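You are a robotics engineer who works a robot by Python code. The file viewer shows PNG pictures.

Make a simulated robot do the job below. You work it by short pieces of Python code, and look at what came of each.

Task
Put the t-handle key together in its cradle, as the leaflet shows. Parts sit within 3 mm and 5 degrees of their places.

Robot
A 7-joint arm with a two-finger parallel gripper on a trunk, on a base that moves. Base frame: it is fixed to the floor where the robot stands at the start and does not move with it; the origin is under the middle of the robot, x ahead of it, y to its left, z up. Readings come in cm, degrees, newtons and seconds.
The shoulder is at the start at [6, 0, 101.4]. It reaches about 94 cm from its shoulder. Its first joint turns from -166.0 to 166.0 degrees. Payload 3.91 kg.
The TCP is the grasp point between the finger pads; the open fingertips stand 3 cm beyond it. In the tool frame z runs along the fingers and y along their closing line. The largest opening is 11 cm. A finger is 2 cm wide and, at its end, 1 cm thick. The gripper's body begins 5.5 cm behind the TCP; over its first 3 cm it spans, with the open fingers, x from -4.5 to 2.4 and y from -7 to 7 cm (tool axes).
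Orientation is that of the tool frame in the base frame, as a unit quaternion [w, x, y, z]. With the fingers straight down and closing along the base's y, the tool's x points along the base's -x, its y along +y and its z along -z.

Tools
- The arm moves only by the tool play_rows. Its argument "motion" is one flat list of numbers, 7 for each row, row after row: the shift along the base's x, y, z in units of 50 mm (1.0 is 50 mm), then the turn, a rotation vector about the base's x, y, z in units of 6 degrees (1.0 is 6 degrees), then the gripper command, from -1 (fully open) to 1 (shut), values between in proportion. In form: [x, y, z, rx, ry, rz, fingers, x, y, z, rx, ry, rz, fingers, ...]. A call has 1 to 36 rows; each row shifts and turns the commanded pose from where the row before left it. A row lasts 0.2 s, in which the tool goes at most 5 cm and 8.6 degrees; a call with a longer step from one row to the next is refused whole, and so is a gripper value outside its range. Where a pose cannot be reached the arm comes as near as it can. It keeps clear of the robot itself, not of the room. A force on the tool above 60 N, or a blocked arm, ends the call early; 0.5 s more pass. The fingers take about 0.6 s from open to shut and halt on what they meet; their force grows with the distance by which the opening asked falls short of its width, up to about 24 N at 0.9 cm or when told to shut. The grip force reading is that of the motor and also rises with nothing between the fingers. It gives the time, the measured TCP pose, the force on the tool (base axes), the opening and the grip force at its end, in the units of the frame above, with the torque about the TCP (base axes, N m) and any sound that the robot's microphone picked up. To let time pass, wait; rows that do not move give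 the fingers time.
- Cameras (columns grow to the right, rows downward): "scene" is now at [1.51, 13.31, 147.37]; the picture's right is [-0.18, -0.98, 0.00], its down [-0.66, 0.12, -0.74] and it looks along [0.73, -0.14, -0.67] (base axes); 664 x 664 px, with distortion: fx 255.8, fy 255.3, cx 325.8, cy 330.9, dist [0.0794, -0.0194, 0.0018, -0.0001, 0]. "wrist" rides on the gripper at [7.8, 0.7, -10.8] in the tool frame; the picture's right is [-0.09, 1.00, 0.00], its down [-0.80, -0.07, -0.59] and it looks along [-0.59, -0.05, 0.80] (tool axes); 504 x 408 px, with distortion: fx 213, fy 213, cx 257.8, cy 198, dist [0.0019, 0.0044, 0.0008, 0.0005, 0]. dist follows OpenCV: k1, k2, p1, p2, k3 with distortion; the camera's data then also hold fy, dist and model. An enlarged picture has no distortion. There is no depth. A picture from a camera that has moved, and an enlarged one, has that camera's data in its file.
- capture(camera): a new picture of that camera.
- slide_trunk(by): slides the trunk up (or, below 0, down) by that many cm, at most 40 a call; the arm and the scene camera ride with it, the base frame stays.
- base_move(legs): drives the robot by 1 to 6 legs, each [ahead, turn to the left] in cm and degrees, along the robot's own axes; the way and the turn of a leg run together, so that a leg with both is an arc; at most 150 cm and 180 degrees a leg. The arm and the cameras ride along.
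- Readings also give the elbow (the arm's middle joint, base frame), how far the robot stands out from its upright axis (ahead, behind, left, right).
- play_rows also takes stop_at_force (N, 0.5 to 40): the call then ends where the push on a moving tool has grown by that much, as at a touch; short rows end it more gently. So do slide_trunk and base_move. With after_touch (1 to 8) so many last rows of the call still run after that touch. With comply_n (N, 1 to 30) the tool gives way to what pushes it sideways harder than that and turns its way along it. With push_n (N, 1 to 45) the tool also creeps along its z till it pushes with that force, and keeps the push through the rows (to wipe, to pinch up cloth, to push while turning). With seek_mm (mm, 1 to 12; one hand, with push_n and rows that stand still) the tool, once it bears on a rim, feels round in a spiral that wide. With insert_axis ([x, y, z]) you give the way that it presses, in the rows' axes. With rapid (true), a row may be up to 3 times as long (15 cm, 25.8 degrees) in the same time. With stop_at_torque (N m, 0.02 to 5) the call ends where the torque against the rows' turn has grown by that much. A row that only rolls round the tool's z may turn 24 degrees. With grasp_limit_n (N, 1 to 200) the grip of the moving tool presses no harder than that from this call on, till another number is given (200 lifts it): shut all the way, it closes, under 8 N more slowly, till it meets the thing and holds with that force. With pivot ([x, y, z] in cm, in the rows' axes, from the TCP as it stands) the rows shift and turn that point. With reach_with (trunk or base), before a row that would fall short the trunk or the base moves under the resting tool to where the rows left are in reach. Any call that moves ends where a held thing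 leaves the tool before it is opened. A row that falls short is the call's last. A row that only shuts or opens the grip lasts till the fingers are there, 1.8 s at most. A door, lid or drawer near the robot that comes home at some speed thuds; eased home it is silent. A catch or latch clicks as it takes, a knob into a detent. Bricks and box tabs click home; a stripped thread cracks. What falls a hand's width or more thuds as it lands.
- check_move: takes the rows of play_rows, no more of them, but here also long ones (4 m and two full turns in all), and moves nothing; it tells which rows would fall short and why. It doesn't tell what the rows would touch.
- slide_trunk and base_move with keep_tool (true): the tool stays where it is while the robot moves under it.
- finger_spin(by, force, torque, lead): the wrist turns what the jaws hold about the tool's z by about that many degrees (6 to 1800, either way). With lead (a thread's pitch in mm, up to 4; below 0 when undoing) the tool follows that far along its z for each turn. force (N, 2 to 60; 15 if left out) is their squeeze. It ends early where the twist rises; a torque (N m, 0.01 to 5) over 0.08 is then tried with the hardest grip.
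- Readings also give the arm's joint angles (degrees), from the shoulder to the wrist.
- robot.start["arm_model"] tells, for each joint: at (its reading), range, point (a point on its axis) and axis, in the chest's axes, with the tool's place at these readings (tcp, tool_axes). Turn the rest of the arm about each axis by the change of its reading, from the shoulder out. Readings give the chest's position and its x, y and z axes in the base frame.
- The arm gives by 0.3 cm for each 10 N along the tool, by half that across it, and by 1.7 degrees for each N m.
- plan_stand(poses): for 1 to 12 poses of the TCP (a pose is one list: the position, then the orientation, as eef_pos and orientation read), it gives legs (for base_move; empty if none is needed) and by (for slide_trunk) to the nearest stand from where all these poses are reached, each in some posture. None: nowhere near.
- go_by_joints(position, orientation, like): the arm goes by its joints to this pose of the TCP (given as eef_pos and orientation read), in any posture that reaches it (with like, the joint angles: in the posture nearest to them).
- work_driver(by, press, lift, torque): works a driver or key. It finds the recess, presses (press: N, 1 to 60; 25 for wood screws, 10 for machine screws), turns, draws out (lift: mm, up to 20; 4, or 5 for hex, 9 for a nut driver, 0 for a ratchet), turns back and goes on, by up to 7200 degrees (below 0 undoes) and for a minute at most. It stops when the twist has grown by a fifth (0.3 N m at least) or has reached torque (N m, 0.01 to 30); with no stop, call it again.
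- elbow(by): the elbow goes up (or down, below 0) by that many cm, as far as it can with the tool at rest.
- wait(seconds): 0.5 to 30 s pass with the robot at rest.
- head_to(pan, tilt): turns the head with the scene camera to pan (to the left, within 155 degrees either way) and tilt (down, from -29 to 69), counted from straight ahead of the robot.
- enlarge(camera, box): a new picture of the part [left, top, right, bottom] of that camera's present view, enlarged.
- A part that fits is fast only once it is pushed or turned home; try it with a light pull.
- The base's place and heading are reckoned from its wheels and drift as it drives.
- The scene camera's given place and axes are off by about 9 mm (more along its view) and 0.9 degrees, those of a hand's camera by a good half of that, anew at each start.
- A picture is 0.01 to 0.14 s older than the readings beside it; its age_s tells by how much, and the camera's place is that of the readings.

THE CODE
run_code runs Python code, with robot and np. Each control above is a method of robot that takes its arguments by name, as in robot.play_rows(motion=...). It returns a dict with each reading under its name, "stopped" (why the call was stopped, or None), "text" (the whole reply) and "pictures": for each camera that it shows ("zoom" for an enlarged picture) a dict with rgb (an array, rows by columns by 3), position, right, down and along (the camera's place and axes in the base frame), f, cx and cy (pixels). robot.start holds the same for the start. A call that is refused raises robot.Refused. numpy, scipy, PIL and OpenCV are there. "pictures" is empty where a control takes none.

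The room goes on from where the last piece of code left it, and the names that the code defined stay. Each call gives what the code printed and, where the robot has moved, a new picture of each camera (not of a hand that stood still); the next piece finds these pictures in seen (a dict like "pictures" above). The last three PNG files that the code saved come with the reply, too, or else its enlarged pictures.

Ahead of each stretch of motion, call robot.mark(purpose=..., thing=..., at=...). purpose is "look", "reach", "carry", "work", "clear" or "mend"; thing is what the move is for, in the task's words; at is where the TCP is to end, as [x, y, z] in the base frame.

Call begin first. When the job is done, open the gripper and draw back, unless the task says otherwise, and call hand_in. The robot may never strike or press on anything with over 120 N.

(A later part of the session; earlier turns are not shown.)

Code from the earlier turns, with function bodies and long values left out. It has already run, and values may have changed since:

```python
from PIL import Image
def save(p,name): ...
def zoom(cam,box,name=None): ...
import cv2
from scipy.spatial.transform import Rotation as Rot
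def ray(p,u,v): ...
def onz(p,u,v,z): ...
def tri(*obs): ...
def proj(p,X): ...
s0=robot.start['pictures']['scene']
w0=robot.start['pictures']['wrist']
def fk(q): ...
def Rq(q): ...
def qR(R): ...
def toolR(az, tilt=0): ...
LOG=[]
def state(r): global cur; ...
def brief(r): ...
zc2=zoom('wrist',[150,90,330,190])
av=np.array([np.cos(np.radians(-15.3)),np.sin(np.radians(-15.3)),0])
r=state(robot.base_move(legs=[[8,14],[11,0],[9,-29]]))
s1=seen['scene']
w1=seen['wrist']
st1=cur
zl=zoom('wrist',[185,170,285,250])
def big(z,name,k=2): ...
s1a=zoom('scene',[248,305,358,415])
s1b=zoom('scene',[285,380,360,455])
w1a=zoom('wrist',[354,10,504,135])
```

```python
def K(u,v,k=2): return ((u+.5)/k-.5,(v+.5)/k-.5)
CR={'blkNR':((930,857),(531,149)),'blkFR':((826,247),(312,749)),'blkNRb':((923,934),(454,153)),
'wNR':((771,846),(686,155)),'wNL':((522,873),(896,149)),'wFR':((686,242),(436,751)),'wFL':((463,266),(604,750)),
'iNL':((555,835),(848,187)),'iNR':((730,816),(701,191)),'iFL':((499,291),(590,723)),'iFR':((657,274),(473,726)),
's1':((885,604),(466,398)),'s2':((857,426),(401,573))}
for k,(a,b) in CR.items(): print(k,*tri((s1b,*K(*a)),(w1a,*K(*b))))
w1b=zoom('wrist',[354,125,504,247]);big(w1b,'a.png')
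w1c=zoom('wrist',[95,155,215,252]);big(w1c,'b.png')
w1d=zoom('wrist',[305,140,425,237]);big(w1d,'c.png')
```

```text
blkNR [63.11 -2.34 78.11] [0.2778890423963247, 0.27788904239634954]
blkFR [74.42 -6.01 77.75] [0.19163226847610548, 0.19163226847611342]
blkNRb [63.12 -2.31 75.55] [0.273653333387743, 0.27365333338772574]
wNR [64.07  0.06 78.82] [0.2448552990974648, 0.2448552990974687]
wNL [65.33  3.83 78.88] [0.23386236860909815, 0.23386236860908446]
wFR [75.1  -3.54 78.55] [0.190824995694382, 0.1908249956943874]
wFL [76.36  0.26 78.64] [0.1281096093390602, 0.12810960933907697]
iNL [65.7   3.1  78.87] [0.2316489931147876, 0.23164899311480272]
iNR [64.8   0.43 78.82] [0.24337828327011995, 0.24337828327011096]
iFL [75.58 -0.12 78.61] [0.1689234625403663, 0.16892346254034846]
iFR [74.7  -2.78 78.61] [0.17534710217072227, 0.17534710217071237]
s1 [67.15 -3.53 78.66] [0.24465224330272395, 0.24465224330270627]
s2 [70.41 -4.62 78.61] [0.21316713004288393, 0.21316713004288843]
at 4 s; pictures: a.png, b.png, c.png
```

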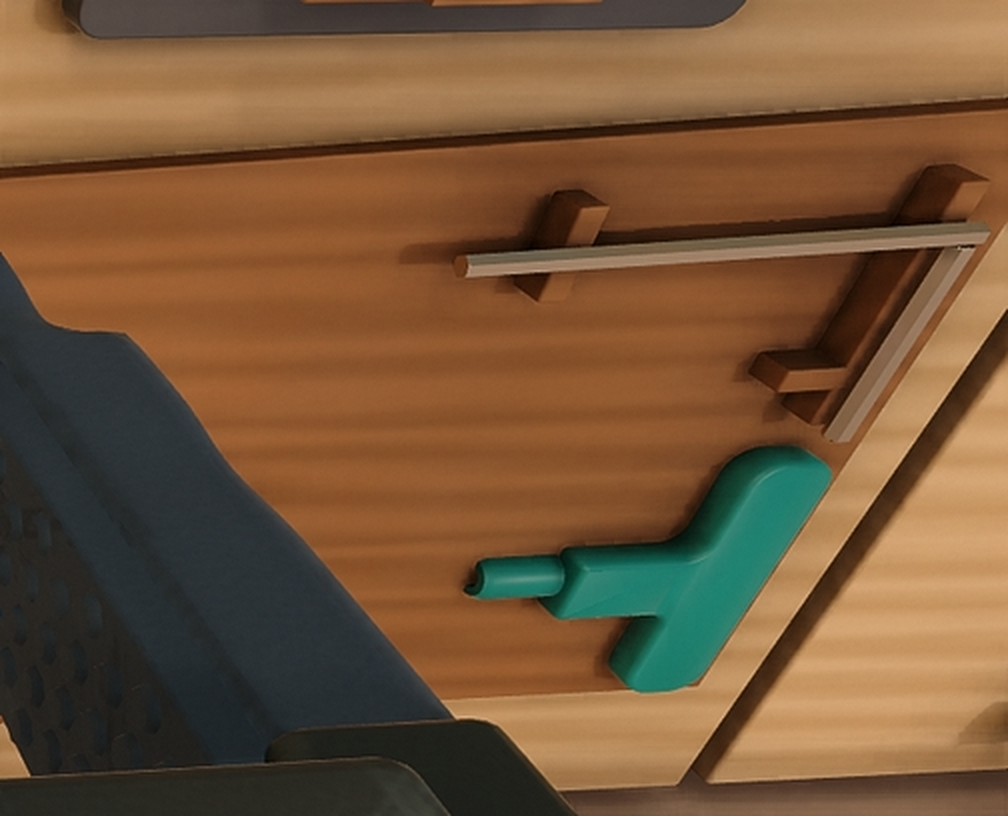

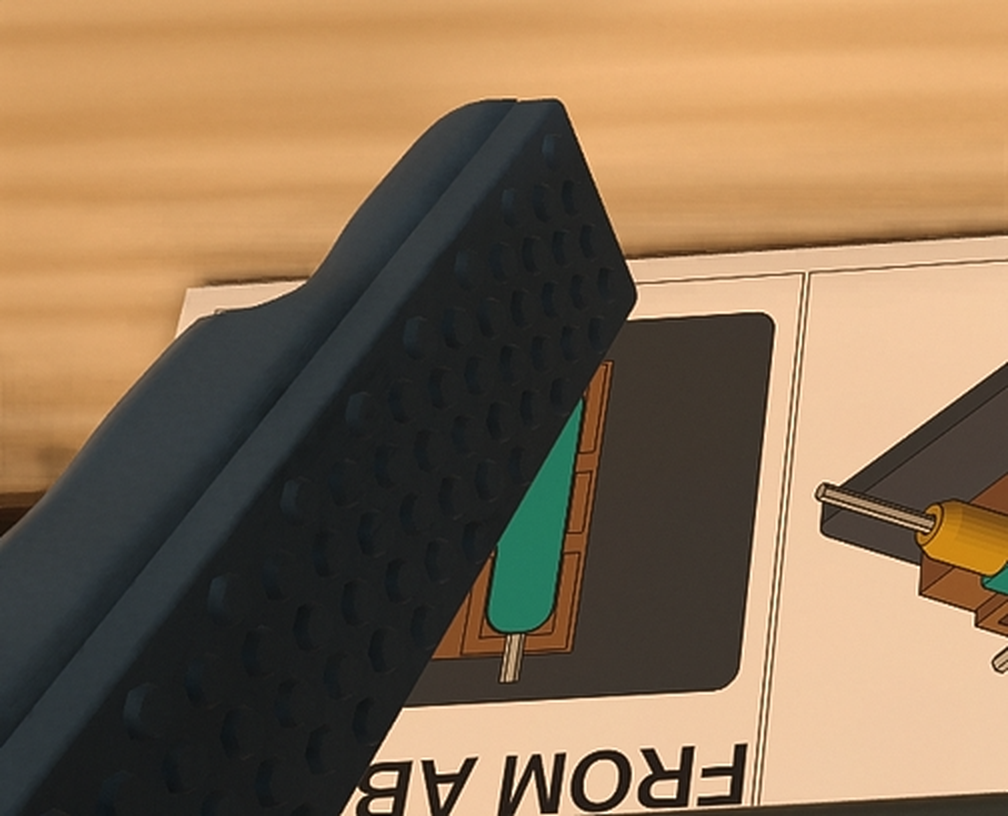

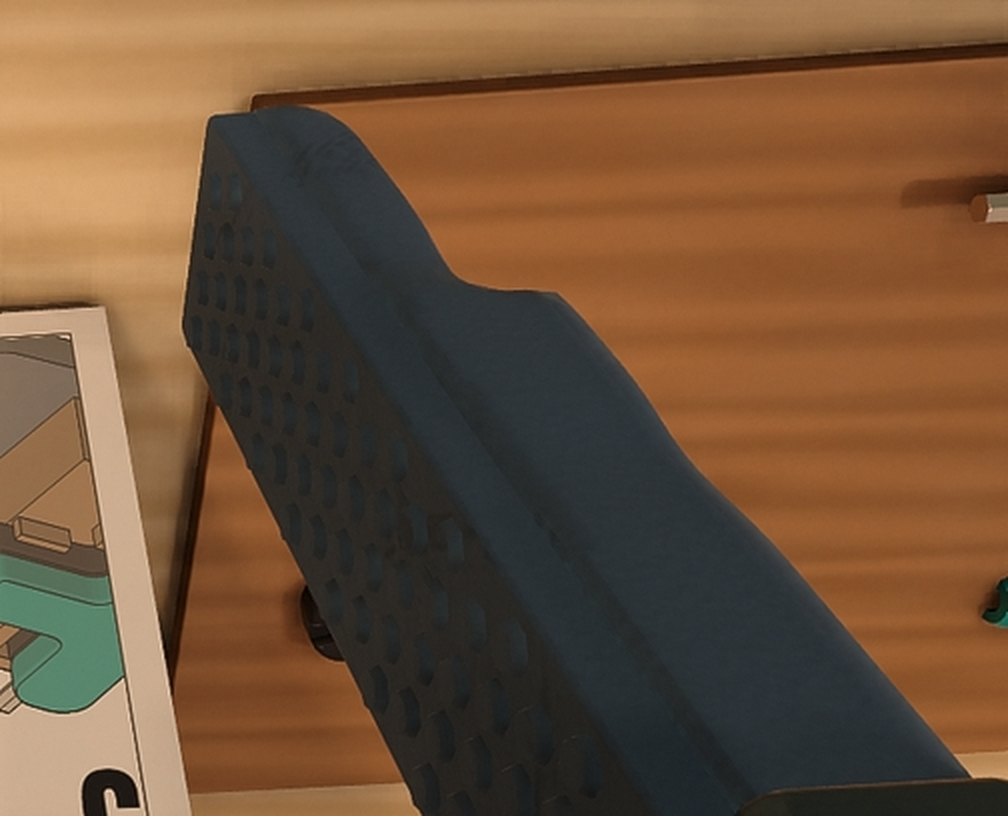

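```python
def pose(st): return np.array(st['eef_pos'],float),Rq(st['orientation'])
def intool(p,st):
    t,R=pose(st);q=dict(p)
    q['position']=R.T@(np.array(p['position'])-t)
    for k in('right','down','along'): q[k]=R.T@np.array(p[k])
    return q
np.set_printoptions(precision=4)
print(st1['eef_pos'],st1['orientation'])
for p,st in((w0,robot.start),(w1,st1),(w1c,st1)):
    q=intool(p,st);print(q['position'],q['right'],q['down'],q['along'])
np.set_printoptions(precision=2)
FT=[(w1c,K(562,97),(1,-5.5,3)),(w1c,K(639,298),(-1,-5.5,3)),(w1d,K(208,115),(1,5.5,3)),(w1d,K(182,333),(-1,5.5,3))]
for p,uv,X in FT:
    q=intool(p,st1);print(X,onz(q,*uv,3))
BD={'bNR':((1243,926),w1d,(254,110)),'keyend':((679,892),w1b,(461,266)),'bFL':((107,528),w1b,(697,685))}
for k,(a,w,b) in BD.items(): print(k,*tri((s1a,*K(*a)),(w,*K(*b))))
print('leaf corner',*tri((s1a,*K(1297,781)),(w1d,*K(104,307))))
for k,(u,v,z) in {'peg':(798,614,76),'chan corner':(874,584,76),'chan end':(1027,538,76),'neck end':(995,757,76),'shoulderL':(917,712,76),'shoulderR':(989,686,76),'yellow top':(714,429,78.2),'green far':(188,514,76),'green near':(191,750,76),'green tip':(440,612,75.2)}.items(): print(k,onz(s1a,*K(u,v),z))
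print('leaf top',tri((s0,369.5,252),(s1,350,285)))
```

```text
[63.2, -26.46, 102.16] [0.0, 0.131, 0.991, 0.0]
[  7.71   0.52 -10.86] [-0.0891  0.996   0.0008] [-0.8008 -0.0712 -0.5947] [-0.5923 -0.0536  0.8039]
[  7.6925   0.5708 -10.89  ] [-0.085   0.9964  0.0003] [-0.8025 -0.0682 -0.5927] [-0.5905 -0.0506  0.8054]
[  7.6925   0.5708 -10.89  ] [-0.085   0.9964  0.0003] [-0.8025 -0.0682 -0.5927] [-0.5905 -0.0506  0.8054]
(1, -5.5, 3) [ 0.95 -7.03  3.  ]
(-1, -5.5, 3) [-1.16 -7.05  3.  ]
(1, 5.5, 3) [0.94 5.04 3.  ]
(-1, 5.5, 3) [-1.19  5.05  3.  ]
bNR [ 78.22 -15.57  73.7 ] [0.2535566119160793, 0.25355661191607737]
keyend [84.94 -0.71 75.94] [0.08553517882479104, 0.08553517882480813]
bFL [108.3   10.21  74.12] [0.12750691491217844, 0.12750691491215724]
leaf corner [ 82.55 -19.88  73.33] [0.18861756306726646, 0.1886175630673044]
peg [93.34 -8.02 76.  ]
chan corner [ 93.48 -10.68  76.  ]
chan end [ 93.21 -15.89  76.  ]
neck end [ 85.59 -11.02  76.  ]
shoulderL [88.16 -9.67 76.  ]
shoulderR [ 88.16 -12.08  76.  ]
yellow top [99.93 -8.04 78.2 ]
green far [105.68   7.9   76.  ]
green near [96.07 10.43 76.  ]
green tip [98.91  1.81 75.2 ]
leaf top (array([ 94.55, -21.95, 102.02]), [0.3648524573207265, 0.364852457320741])
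at 4 s; pictures: none, as the robot has not moved
```

```python
from scipy.interpolate import PchipInterpolator, CubicSpline
from scipy.spatial.transform import Slerp
GW=11.0
def gcmd(w): return float(np.clip(1-2*w/11,-1,1))
def bez(P,s):
    P=[np.array(p,float) for p in P]
    while len(P)>1: P=[(1-s)*a+s*b for a,b in zip(P[:-1],P[1:])]
    return P[0]
def mkrows(ctrl,R1=None,w1=None,v=3.0,wv=7.0,p0=None,R0=None,rot_span=(0,1),g_span=(0,1),nmin=2):
    """Bezier path from the present pose through control points; eased timing; v cm/row, wv deg/row at most"""
    if p0 is None: p0=pose(cur)[0]
    if R0 is None: R0=pose(cur)[1]
    if R1 is None: R1=R0
    if w1 is None: w1=GW
    P=[p0]+list(ctrl); ss=np.linspace(0,1,400); X=np.array([bez(P,s) for s in ss])
    L=np.r_[0,np.cumsum(np.linalg.norm(np.diff(X,axis=0),axis=1))]+ss*1e-6
    rv=Rot.from_matrix(R1@R0.T).as_rotvec()
    def ease(u,a=0.25):
        u=np.clip(u,0,1);k=1/(1-a)
        return np.where(u<a,k*u*u/(2*a),np.where(u>1-a,1-k*(1-u)**2/(2*a),k*(u-a/2)))
    for n in range(nmin,37):
        u=np.linspace(0,1,n+1);e=ease(u)
        Xs=np.stack([np.interp(e*L[-1],L,X[:,i]) for i in range(3)],1)
        er=ease((u-rot_span[0])/(rot_span[1]-rot_span[0]))
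        d=np.diff(Xs,axis=0);dr=np.degrees(np.diff(er)[:,None]*rv)
        if np.linalg.norm(d,axis=1).max()<=v and np.linalg.norm(dr,axis=1).max()<=wv: break
    eg=np.clip((u[1:]-g_span[0])/(g_span[1]-g_span[0]),0,1)
    g=[gcmd(GW+(w1-GW)*x) for x in eg]
    return np.c_[d/5,dr/6,g]
def play(rows,**kw):
    global GW
    rows=np.array(rows,float).reshape(-1,7)
    r=state(robot.play_rows(motion=[float(x) for x in rows.ravel()],**kw))
    GW=(1-rows[-1,6])*5.5
    LOG.append((rows,kw,{k:v for k,v in r.items() if k!='pictures'}))
    brief(r);return r
def chk(rows):
    r=robot.check_move(motion=[float(x) for x in np.array(rows).ravel()]);print(r['text']);return r
rows=mkrows([[67,-17,100],[76,-13,95]],toolR(174),7.0)
rows2=mkrows([[87,-10.9,89],[89.5,-10.9,82]],toolR(180),4.6,p0=np.array([76,-13,95.]),R0=toolR(174))
print(len(rows));chk(np.r_[rows,rows2])
robot.mark(purpose='reach',thing='black handle half',at=[89.8,-10.9,77.6])
r=play(rows);print(r['text']);print(r['pictures'].keys())
```

```text
10
every row is in reach
{'stopped': None, 'time_s': 6.2, 'eef_pos': [75.87, -13.04, 94.94], 'orientation': [-0.002, 0.052, 0.999, -0.001], 'force': [0.5, -0.2, -0.4], 'wrist_torque': [-0.01, 0.04, 0.01], 'grip_width': 7.01, 'finger_force': 0.2, 'joint angles': [8.0, 19.9, 4.2, 111.6, -2.1, 48.8, -11.6], 'robot x, y, heading': [27.55, 3.72, -14.8], 'chest position': [27.61, 3.6, 101.38]}
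time_s: 6.2
eef_pos: [75.87, -13.04, 94.94]
orientation: [-0.002, 0.052, 0.999, -0.001]
force: [0.5, -0.2, -0.4]
wrist_torque: [-0.01, 0.04, 0.01]
grip_width: 7.01
finger_force: 0.2
joint angles: [8.0, 19.9, 4.2, 111.6, -2.1, 48.8, -11.6]
elbow: [48.76, -4.1, 135.92]
joints allow a turn about the tool's z of: [240.0, -210.0]
trunk travel left (down, up): [-45.9, 15.1]
robot x, y, heading: [27.55, 3.72, -14.8]
stands out: [55.8, 25.5, 25.8, 25.8]
chest position: [27.61, 3.6, 101.38]
chest axes: [[0.9664, -0.257, 0.0], [0.257, 0.9664, -0.0001], [0.0001, 0.0001, 1.0]]
head pan, tilt: [-10.5, 42.0]
dict_keys([])
at 6 s; pictures: scene, wrist
```

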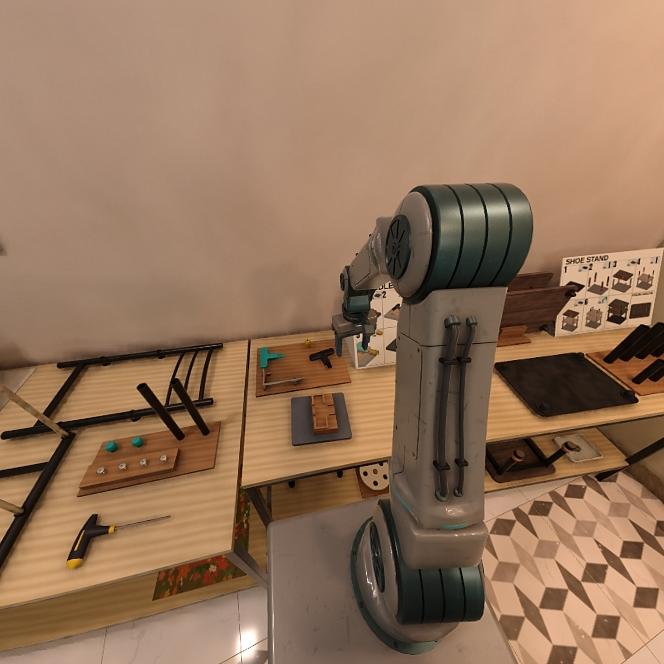

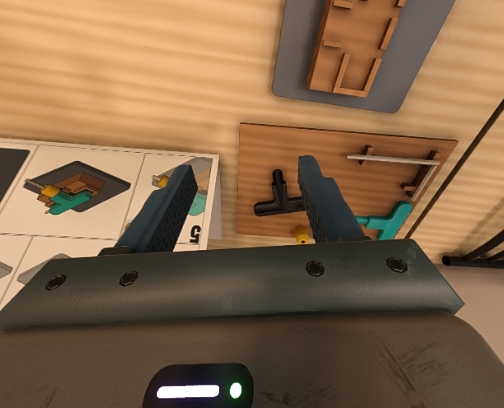

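```python
s2=seen['scene'];w2=seen['wrist'];st2=cur
q=intool(w2,st2);print(q['position'],np.round(q['right'],4).tolist(),np.round(q['along'],4).tolist())
w2a=zoom('wrist',[290,0,420,105]);big(w2a,'a.png')
w2b=zoom('wrist',[175,115,335,245]);big(w2b,'b.png')
w2c=zoom('wrist',[335,130,470,240]);big(w2c,'c.png')
s2a=zoom('scene',[318,290,398,370])
```

```text
[  7.61   0.7  -10.78] [-0.0893, 0.996, 0.0028] [-0.5924, -0.0554, 0.8037]
at 6 s; pictures: a.png, b.png, c.png
```

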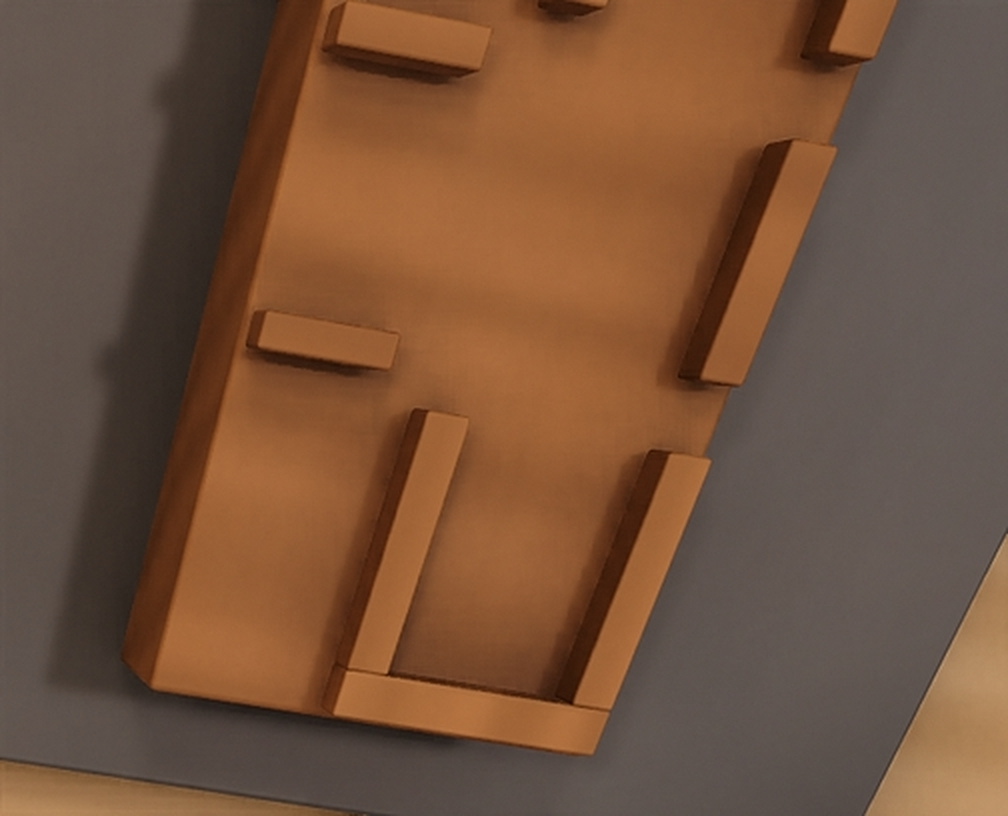

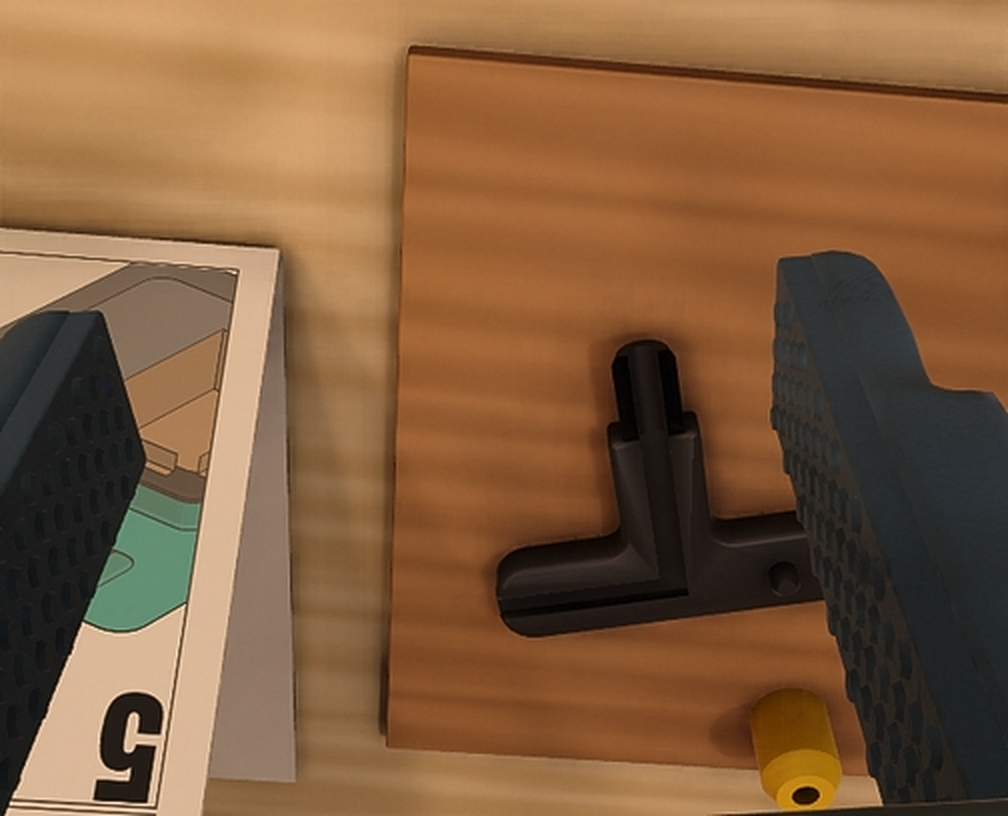

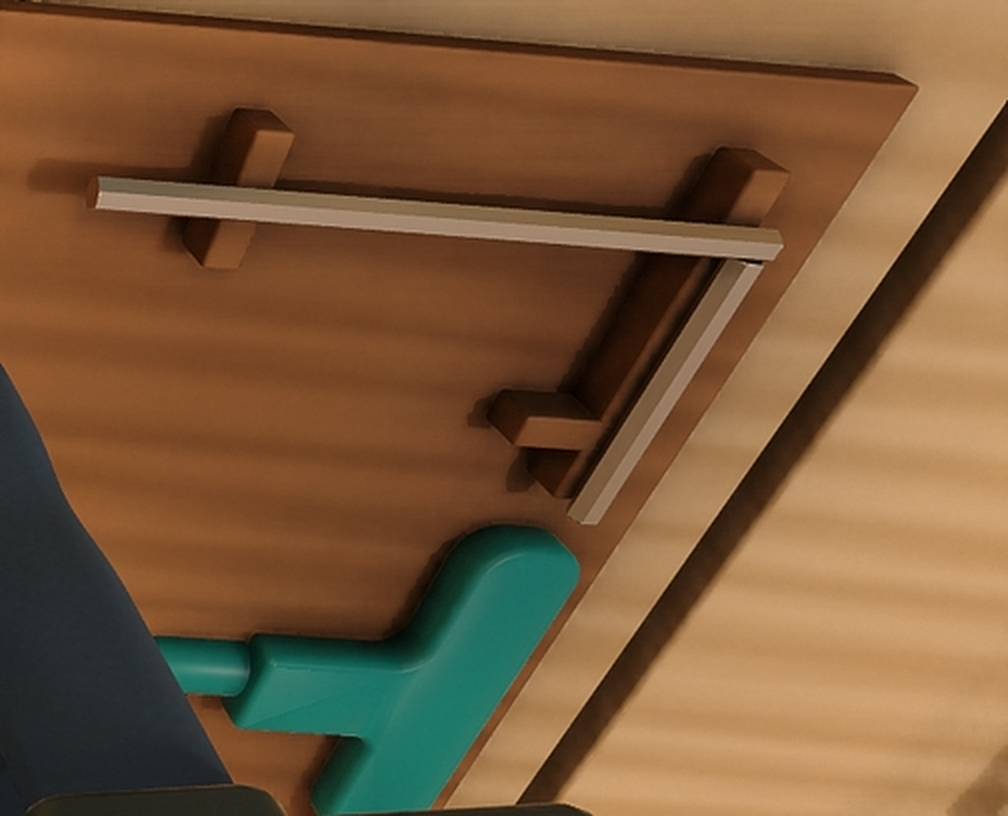

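```python
from scipy.optimize import least_squares
def camRt(p):
    R=np.stack([p['right'],p['down'],p['along']],1);U,_,Vt=np.linalg.svd(R);return U@Vt,np.array(p['position'],float)
VIEWS={1:(w1,st1),2:(w2,st2)}
OBS=[] # (view or 's', picture, name, u, v)
def add(view,p,d,k=2):
    for n,uv in d.items(): OBS.append((view,p,n,*K(*uv,k)))
add('s',s1b,{k:v[0] for k,v in CR.items()});add(1,w1a,{k:v[1] for k,v in CR.items()})
add('s',s1b,{'m1':(532,615),'m2':(498,618),'m3':(487,490),'f1':(516,445),'f2':(481,448),'g1':(711,423),'g2':(677,426),'s1b':(779,614),'s2b':(754,456)})
add(1,w1a,{'m1':(735,418),'m2':(763,418),'m3':(702,544),'f1':(656,584),'f2':(683,583),'g1':(502,588),'g2':(529,587),'s1b':(552,396),'s2b':(489,551)})
add(2,w2a,{'blkFR':(152,689),'wFR':(334,714),'wFL':(594,755),'iFL':(574,705),'iFR':(388,674),'s1':(345,2),'s2':(259,349),'m1':(793,140),'m2':(837,147),'m3':(740,386),'f1':(671,453),'f2':(711,459),'g1':(427,411),'g2':(469,418),'s1b':(492,27),'s2b':(400,333)})
add('s',s1a,{'bNR':(1243,926),'keyend':(679,892),'bFL':(107,528),'bFR':(1080,404),'bNL':(93,1100),'leaf':(1297,781),'ytop':(714,429),'chan':(874,584),'leafback':(1150,357)})
add(1,w1d,{'bNR':(254,110),'leaf':(104,307)});add(1,w1b,{'keyend':(461,266),'bFL':(697,685)})
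add(2,w2b,{'bNR':(410,54),'bFR':(387,746),'leaf':(279,249),'ytop':(806,795),'chan':(688,595),'leafback':(295,781)})
add(2,w2c,{'keyend':(93,193),'bNL':(918,88)})
FOBS=[(w1c,K(562,97),1,-1,11.0),(w1c,K(639,298),-1,-1,11.0),(w1d,K(208,115),1,1,11.0),(w1d,K(182,333),-1,1,11.0),
(w2b,K(102,310),1,-1,7.01),(w2b,K(147,459),-1,-1,7.01),(w2b,K(778,257),1,1,7.01),(w2b,K(771,418),-1,1,7.01)]
LEVEL=[['wNR','wNL','wFR','wFL','iNL','iNR','iFL','iFR','s1','s2','m1','m2','m3','f1','f2','g1','g2','s1b','s2b'],['bNR','bFR','bNL','bFL'],['blkNR','blkFR']]
Rs0,ts0=camRt(s1)
def pj(p,R,t,X):
    c=R.T@(X-t);return np.array([p['cx']+p['f']*c[0]/c[2],p['cy']+p['f']*c[1]/c[2]])
def BA(show=True):
    global CAL,PT,TP
    ct=[camRt(intool(p,st)) for p,st in list(VIEWS.values())+[(w0,robot.start)]]
    Rn=Rot.from_matrix([c[0] for c in ct]).mean().as_matrix();tn=np.mean([c[1] for c in ct],0)
    names=sorted({o[2] for o in OBS if sum(1 for x in OBS if x[2]==o[2])>1});vs=list(VIEWS)
    X0=np.array([tri(*[(o[1],o[3],o[4]) for o in OBS if o[2]==n])[0] for n in names])
    def unpack(x):
        Rw=Rn@Rot.from_rotvec(x[0:3]).as_matrix();tw=tn+x[3:6]
        Rs=Rs0@Rot.from_rotvec(x[6:9]).as_matrix();ts=ts0+x[9:12];fp=x[12:15]
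        T={}
        for i,v in enumerate(vs):
            t,R=pose(VIEWS[v][1]);d=x[15+6*i:21+6*i];T[v]=(Rot.from_rotvec(d[:3]).as_matrix()@R,t+d[3:])
        return Rw,tw,Rs,ts,fp,T,dict(zip(names,X0+x[15+6*len(vs):].reshape(-1,3)))
    def res(x,det=False):
        Rw,tw,Rs,ts,fp,T,P=unpack(x);r=[];D=[]
        for v,p,n,u,w in OBS:
            if n not in P: continue
            R,t=(Rs,ts) if v=='s' else (T[v][0]@Rw,T[v][1]+T[v][0]@tw)
            e=pj(p,R,t,P[n])-[u,w];r+=list(e/0.7);D.append((v,n,e))
        for p,uv,sx,sy,w in FOBS:
            e=pj(p,Rw,tw,np.array([sx*(1+fp[0]),sy*(w/2+fp[1]),3+fp[2]]))-uv;r+=list(e/1.0);D.append(('f',(sx,sy,w),e))
        r+=list(fp/[0.05,0.05,0.05])
        r+=list(x[0:3]/np.radians(.6))+list(x[3:6]/.8)+list(x[6:9]/np.radians(.9))+list(x[9:12]/1.2)
        for i,v in enumerate(vs):
            d=x[15+6*i:21+6*i];r+=list(d[:3]/np.radians(.12))+list(d[3:]/.07)
            Rc,tc=camRt(VIEWS[v][0])
            r+=list(Rot.from_matrix(T[v][0]@Rn@Rc.T).as_rotvec()/np.radians(.08))+list((T[v][1]+T[v][0]@tn-tc)/.05)
        for L in LEVEL:
            z=np.array([P[n][2] for n in L if n in P]);r+=list((z-z.mean())/.01)
        return D if det else np.array(r)
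    s=least_squares(res,np.zeros(15+6*len(vs)+3*len(names)),loss='soft_l1',f_scale=2,x_scale='jac')
    Rw,tw,Rs,ts,fp,TP,PT=unpack(s.x);CAL=dict(Rw=Rw,tw=tw,Rs=Rs,ts=ts,Rn=Rn,tn=tn)
    sd=np.sqrt(np.diag(np.linalg.inv(s.jac.T@s.jac)))
    print('cost',s.cost,'n',len(s.fun)-len(s.x));print('wrist rot',np.degrees(s.x[:3]),'+-',np.degrees(sd[:3]),'pos',tw,'+-',sd[3:6],'nom',tn);print('scene',np.degrees(s.x[6:9]),s.x[9:12],'fp',fp)
    for i,v in enumerate(vs): print('view',v,np.degrees(s.x[15+6*i:18+6*i]),s.x[18+6*i:21+6*i])
    print('big:',[(v,n,e.round(1).tolist()) for v,n,e in res(s.x,True) if np.linalg.norm(e)>1.5])
    if show: print({n:PT[n].round(2).tolist() for n in names})
BA()
```

```text
cost 28.464088947046744 n 122
wrist rot [ 0.16 -0.1  -0.24] +- [0.14 0.15 0.07] pos [ 7.15  1.51 -9.77] +- [0.05 0.04 0.09] nom [  7.67   0.6  -10.84]
scene [0.15 0.67 0.05] [ 0.29  0.75 -1.01] fp [-0.03  0.05 -0.01]
view 1 [0.06 0.04 0.13] [-0.02 -0.01  0.01]
view 2 [-0.08 -0.01 -0.08] [ 0.05  0.06 -0.02]
big: [(2, 'bNR', [-1.0, 1.7])]
{'bFL': [107.27, 9.81, 74.1], 'bFR': [98.87, -21.21, 74.1], 'bNL': [86.19, 15.75, 74.1], 'bNR': [77.64, -15.27, 74.1], 'blkFR': [74.27, -5.95, 77.59], 'blkNR': [63.3, -2.25, 77.59], 'blkNRb': [63.3, -2.23, 75.09], 'chan': [93.17, -10.89, 75.54], 'f1': [72.59, 0.82, 78.29], 'f2': [72.77, 1.37, 78.29], 'g1': [71.51, -2.37, 78.29], 'g2': [71.7, -1.82, 78.29], 'iFL': [75.49, -0.15, 78.29], 'iFR': [74.59, -2.77, 78.29], 'iNL': [65.88, 3.13, 78.29], 'iNR': [64.98, 0.48, 78.29], 'keyend': [84.52, -0.8, 75.85], 'leaf': [81.56, -19.45, 74.19], 'leafback': [100.43, -24.82, 73.56], 'm1': [69.55, 1.86, 78.29], 'm2': [69.73, 2.4, 78.29], 'm3': [72.0, 1.61, 78.29], 's1': [67.24, -3.48, 78.29], 's1b': [67.8, -1.79, 78.29], 's2': [70.41, -4.54, 78.29], 's2b':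 [70.6, -2.74, 78.29], 'wFL': [76.24, 0.21, 78.29], 'wFR': [74.97, -3.52, 78.29], 'wNL': [65.53, 3.85, 78.29], 'wNR': [64.25, 0.12, 78.29], 'ytop': [99.73, -8.36, 77.54]}
at 6 s; pictures: none, as the robot has not moved
```

```python
def cal(p,view=None,st=None):
    q=dict(p)
    if view=='s':
        Rg,tg=camRt(p);R=Rg@Rs0.T@CAL['Rs'];t=tg+CAL['ts']-ts0
    elif view=='tool': R,t=CAL['Rw'],CAL['tw']
    elif view in TP: R=TP[view][0]@CAL['Rw'];t=TP[view][1]+TP[view][0]@CAL['tw']
    else:
        Rt,tt=toolfromcam(p);R=Rt@CAL['Rw'];t=tt+Rt@CAL['tw']
    q['position']=t;q['right'],q['down'],q['along']=R.T;return q
def toolfromcam(p):
    Rc,tc=camRt(p);Rt=Rc@CAL['Rn'].T;return Rt,tc-Rt@CAL['tn']
def ortho(p,c,az,ur,vr,res=70,gamma=0.6,grid=True):
    """top view on plane z=c[2]; u (picture right) along azimuth az, v (picture up) 90 deg to its left"""
    eu=np.array([np.cos(np.radians(az)),np.sin(np.radians(az)),0]);ev=np.array([-eu[1],eu[0],0])
    us=np.arange(ur[0],ur[1],1/res);vs=np.arange(vr[1],vr[0],-1/res)
    U,V=np.meshgrid(us,vs);X=np.array(c)+U[...,None]*eu+V[...,None]*ev
    uv=proj(p,X.reshape(-1,3)).reshape(*U.shape,2).astype(np.float32)
    im=cv2.remap(np.ascontiguousarray(p['rgb']),uv[...,0],uv[...,1],cv2.INTER_CUBIC)
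    im=(255*(im/255.)**gamma).astype(np.uint8)
    if grid:
        for u in range(int(np.ceil(ur[0])),int(ur[1])+1):
            x=int(round((u-ur[0])*res));cv2.putText(im,str(u),(x+2,12),0,0.4,(255,255,0),1)
            if x<im.shape[1]: im[::3,x]=(0,255,255) if u else (255,0,0)
        for v in range(int(np.ceil(vr[0])),int(vr[1])+1):
            y=int(round((vr[1]-v)*res));cv2.putText(im,str(v),(2,y-2),0,0.4,(255,255,0),1)
            if y<im.shape[0]: im[y,::3]=(0,255,255) if v else (255,0,0)
    return im
def sv(im,name): Image.fromarray(im).save(name)
w2d=zoom('wrist',[238,160,322,228])
sv(ortho(cal(w2d,2),[92.85,-11.2,75.5],180,(-3,9),(-6,6)),'a.png')
sv(ortho(cal(s1a,'s'),[92.85,-11.2,75.5],180,(-3,9),(-6,6)),'b.png')
C0=np.mean([PT[n] for n in('iFL','iFR','iNL','iNR')],0);d=PT['wFL']+PT['wFR']-PT['wNL']-PT['wNR'];AZC=np.degrees(np.arctan2(d[1],d[0]))+270;print(C0,AZC)
sv(ortho(cal(s1b,'s'),C0,AZC,(-3,9),(-6.5,6.5)),'c.png')
```

```text
[70.24  0.17 78.29] 251.23280557648235
at 6 s; pictures: a.png, b.png, c.png
```

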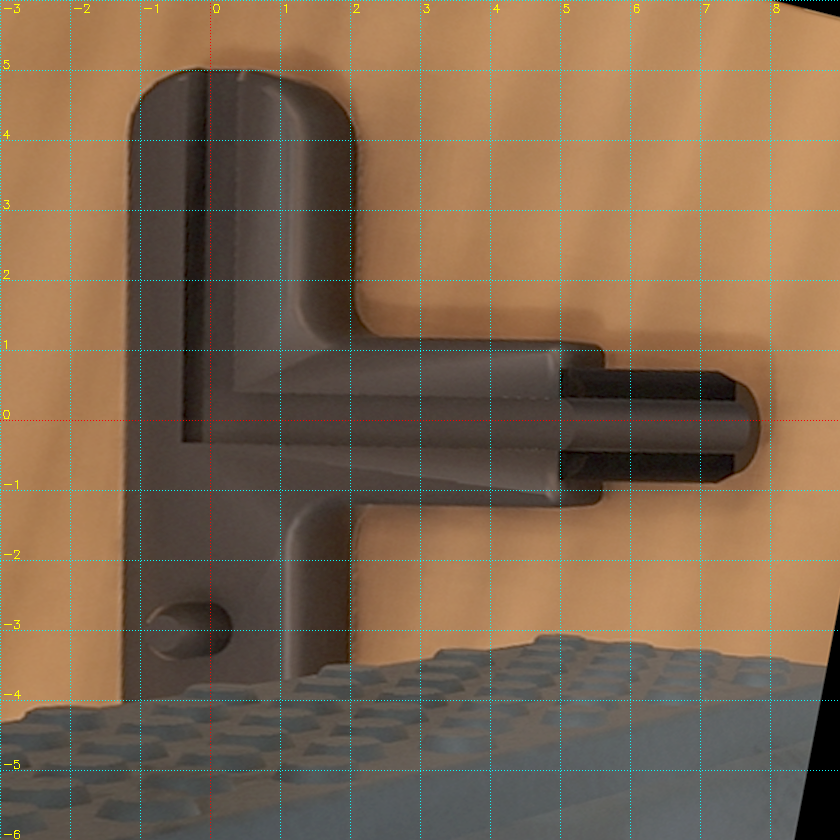

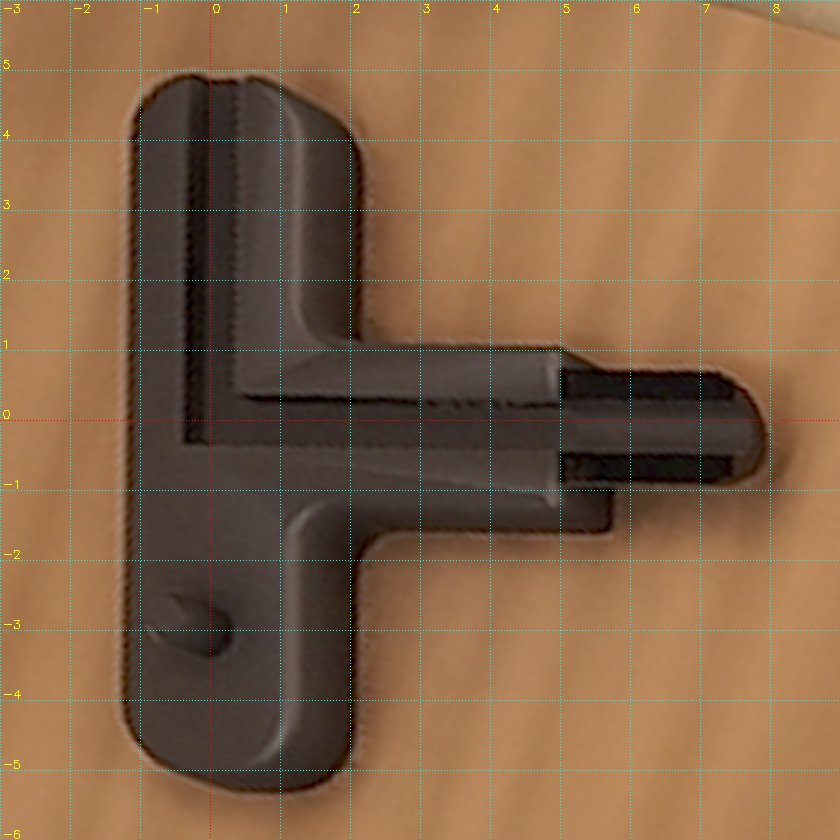

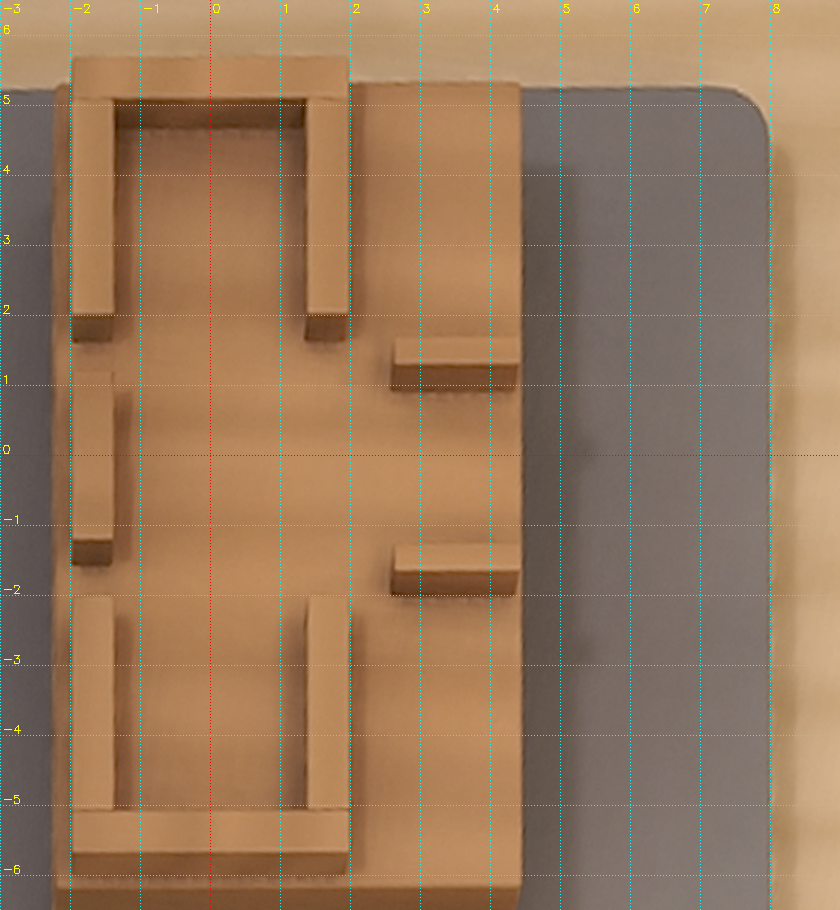

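```python
rows=mkrows([[88.5,-11.0,90],[89.77,-11.18,80.6]],toolR(179.2),4.0)
r=play(rows)
w3=robot.capture(camera='wrist')['pictures']['wrist'];st3=cur
w3a=zoom('wrist',[165,60,345,205]);big(w3a,'a.png')
w3b=zoom('wrist',[290,0,504,175]);big(w3b,'b.png')
s3a=zoom('scene',[380,255,500,375]);big(s3a,'c.png')
```

```text
{'stopped': None, 'time_s': 8.5, 'eef_pos': [89.9, -11.13, 80.63], 'orientation': [0.002, 0.004, 1.0, 0.001], 'force': [-0.4, -0.3, -0.2], 'wrist_torque': [0.0, -0.03, -0.03], 'grip_width': 4.0, 'finger_force': 0.0, 'joint angles': [1.5, 48.4, 4.8, 87.7, -5.1, 43.9, -9.0], 'robot x, y, heading': [27.55, 3.72, -14.8], 'chest position': [27.61, 3.59, 101.39]}
at 8 s; pictures: scene, wrist, a.png, b.png, c.png
```

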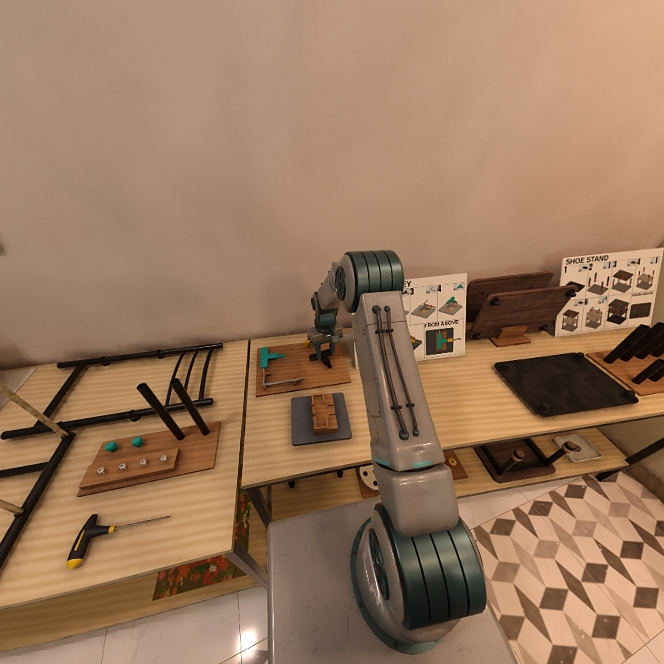

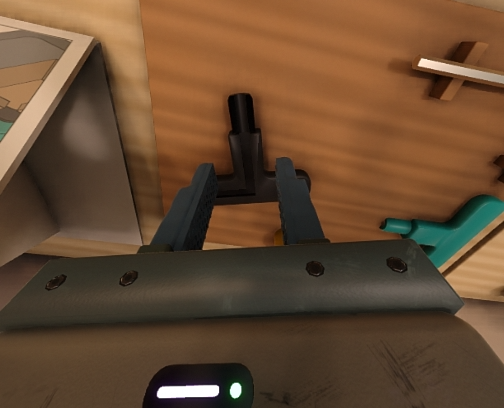

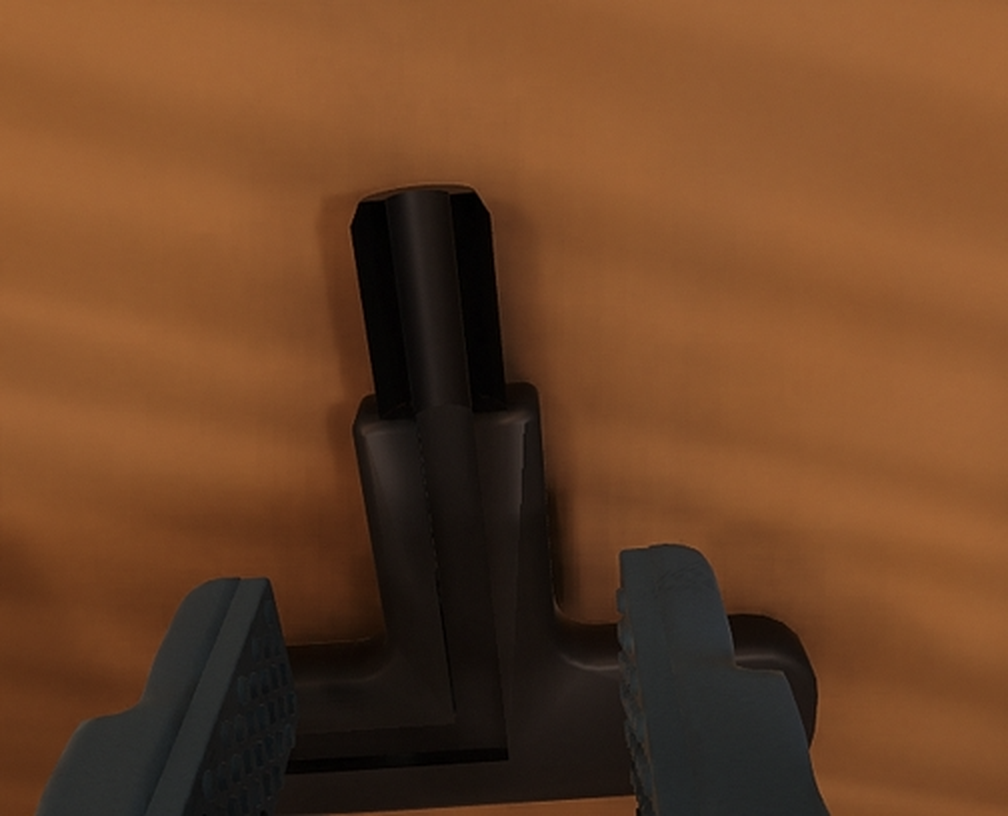

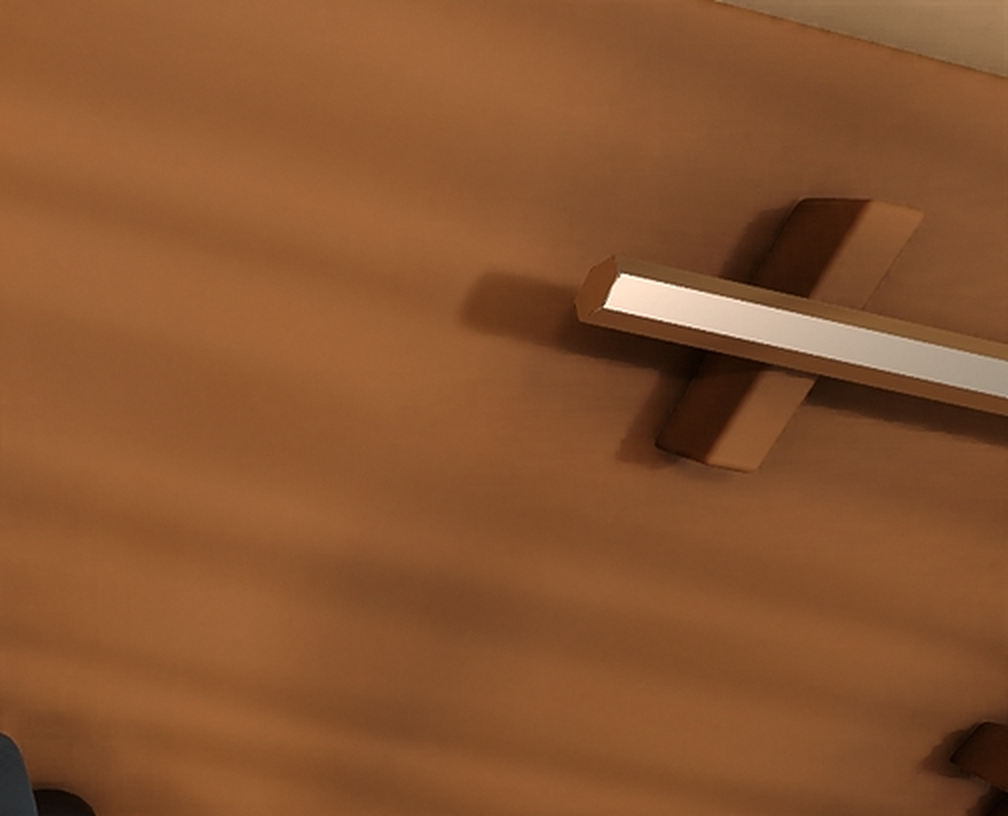

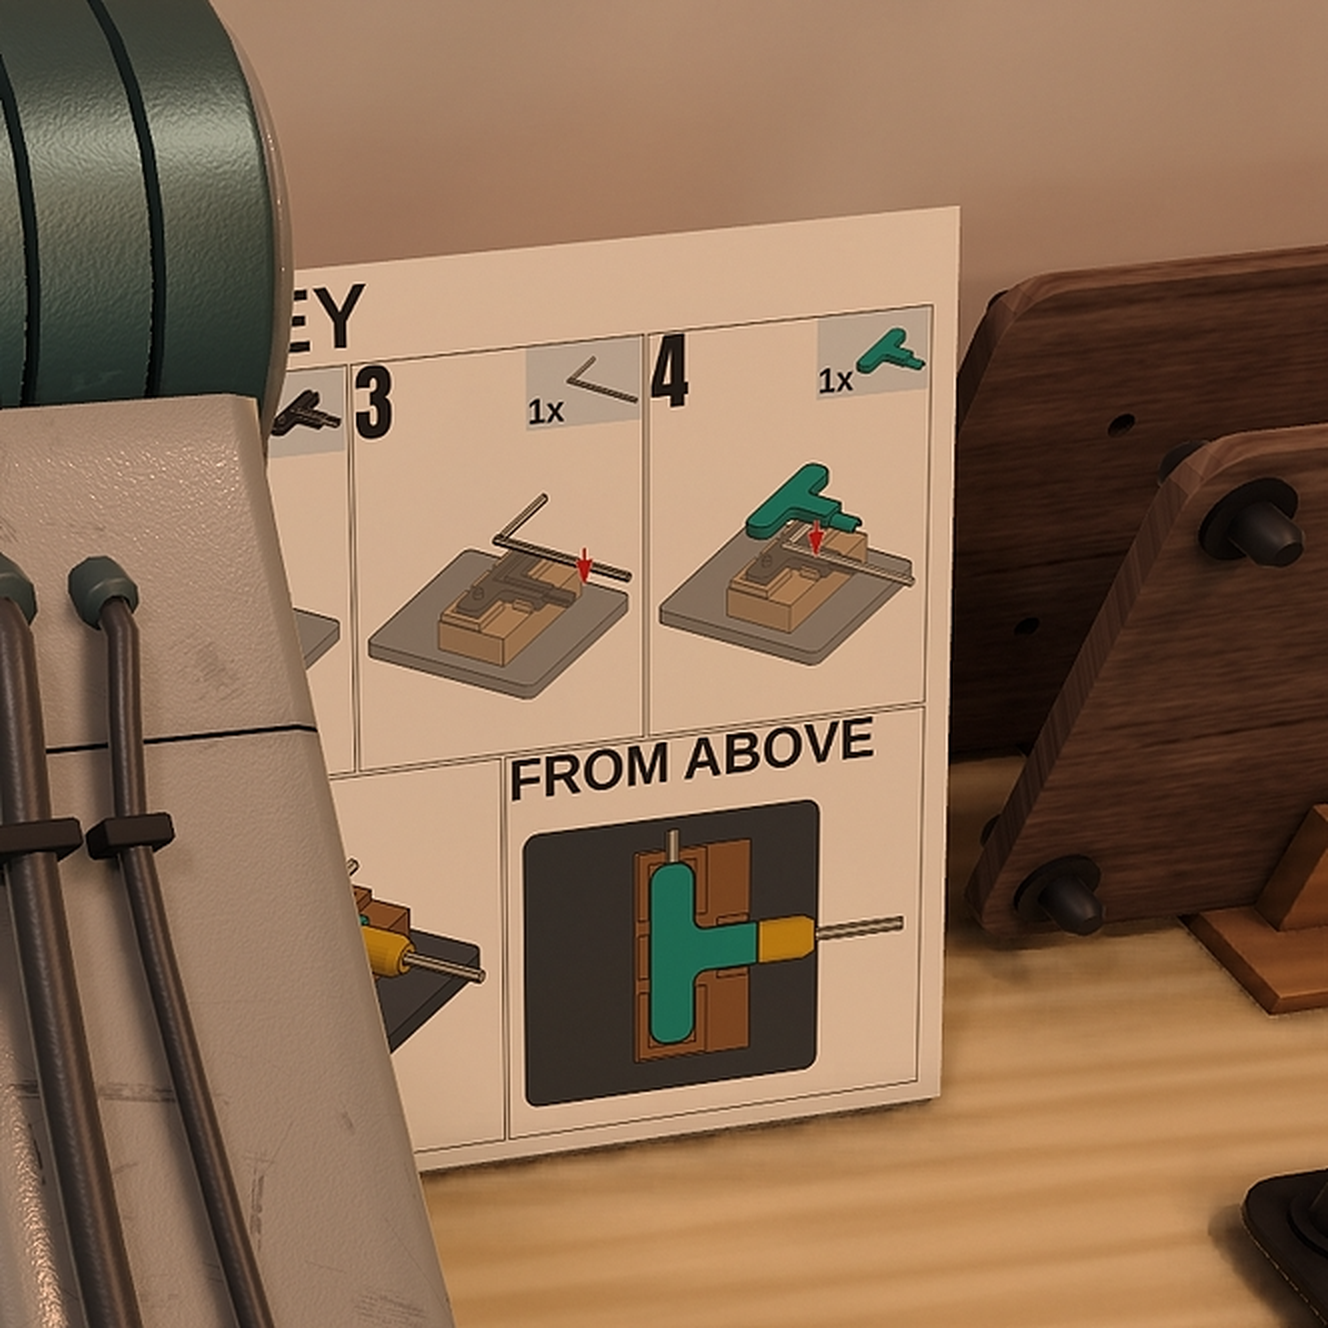

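```python
def bigg(z,name,g=0.55,k=2):
    im=Image.fromarray((255*(z['rgb']/255.)**g).astype(np.uint8)); im.resize((im.width*k,im.height*k),Image.LANCZOS).save(name)
w3c=zoom('wrist',[40,10,140,91]);big(w3c,'a.png',1)
w3d=zoom('wrist',[90,190,190,271]);big(w3d,'b.png',1)
bigg(w2d,'c.png')
```

```text
at 8 s; pictures: a.png, b.png, c.png
```

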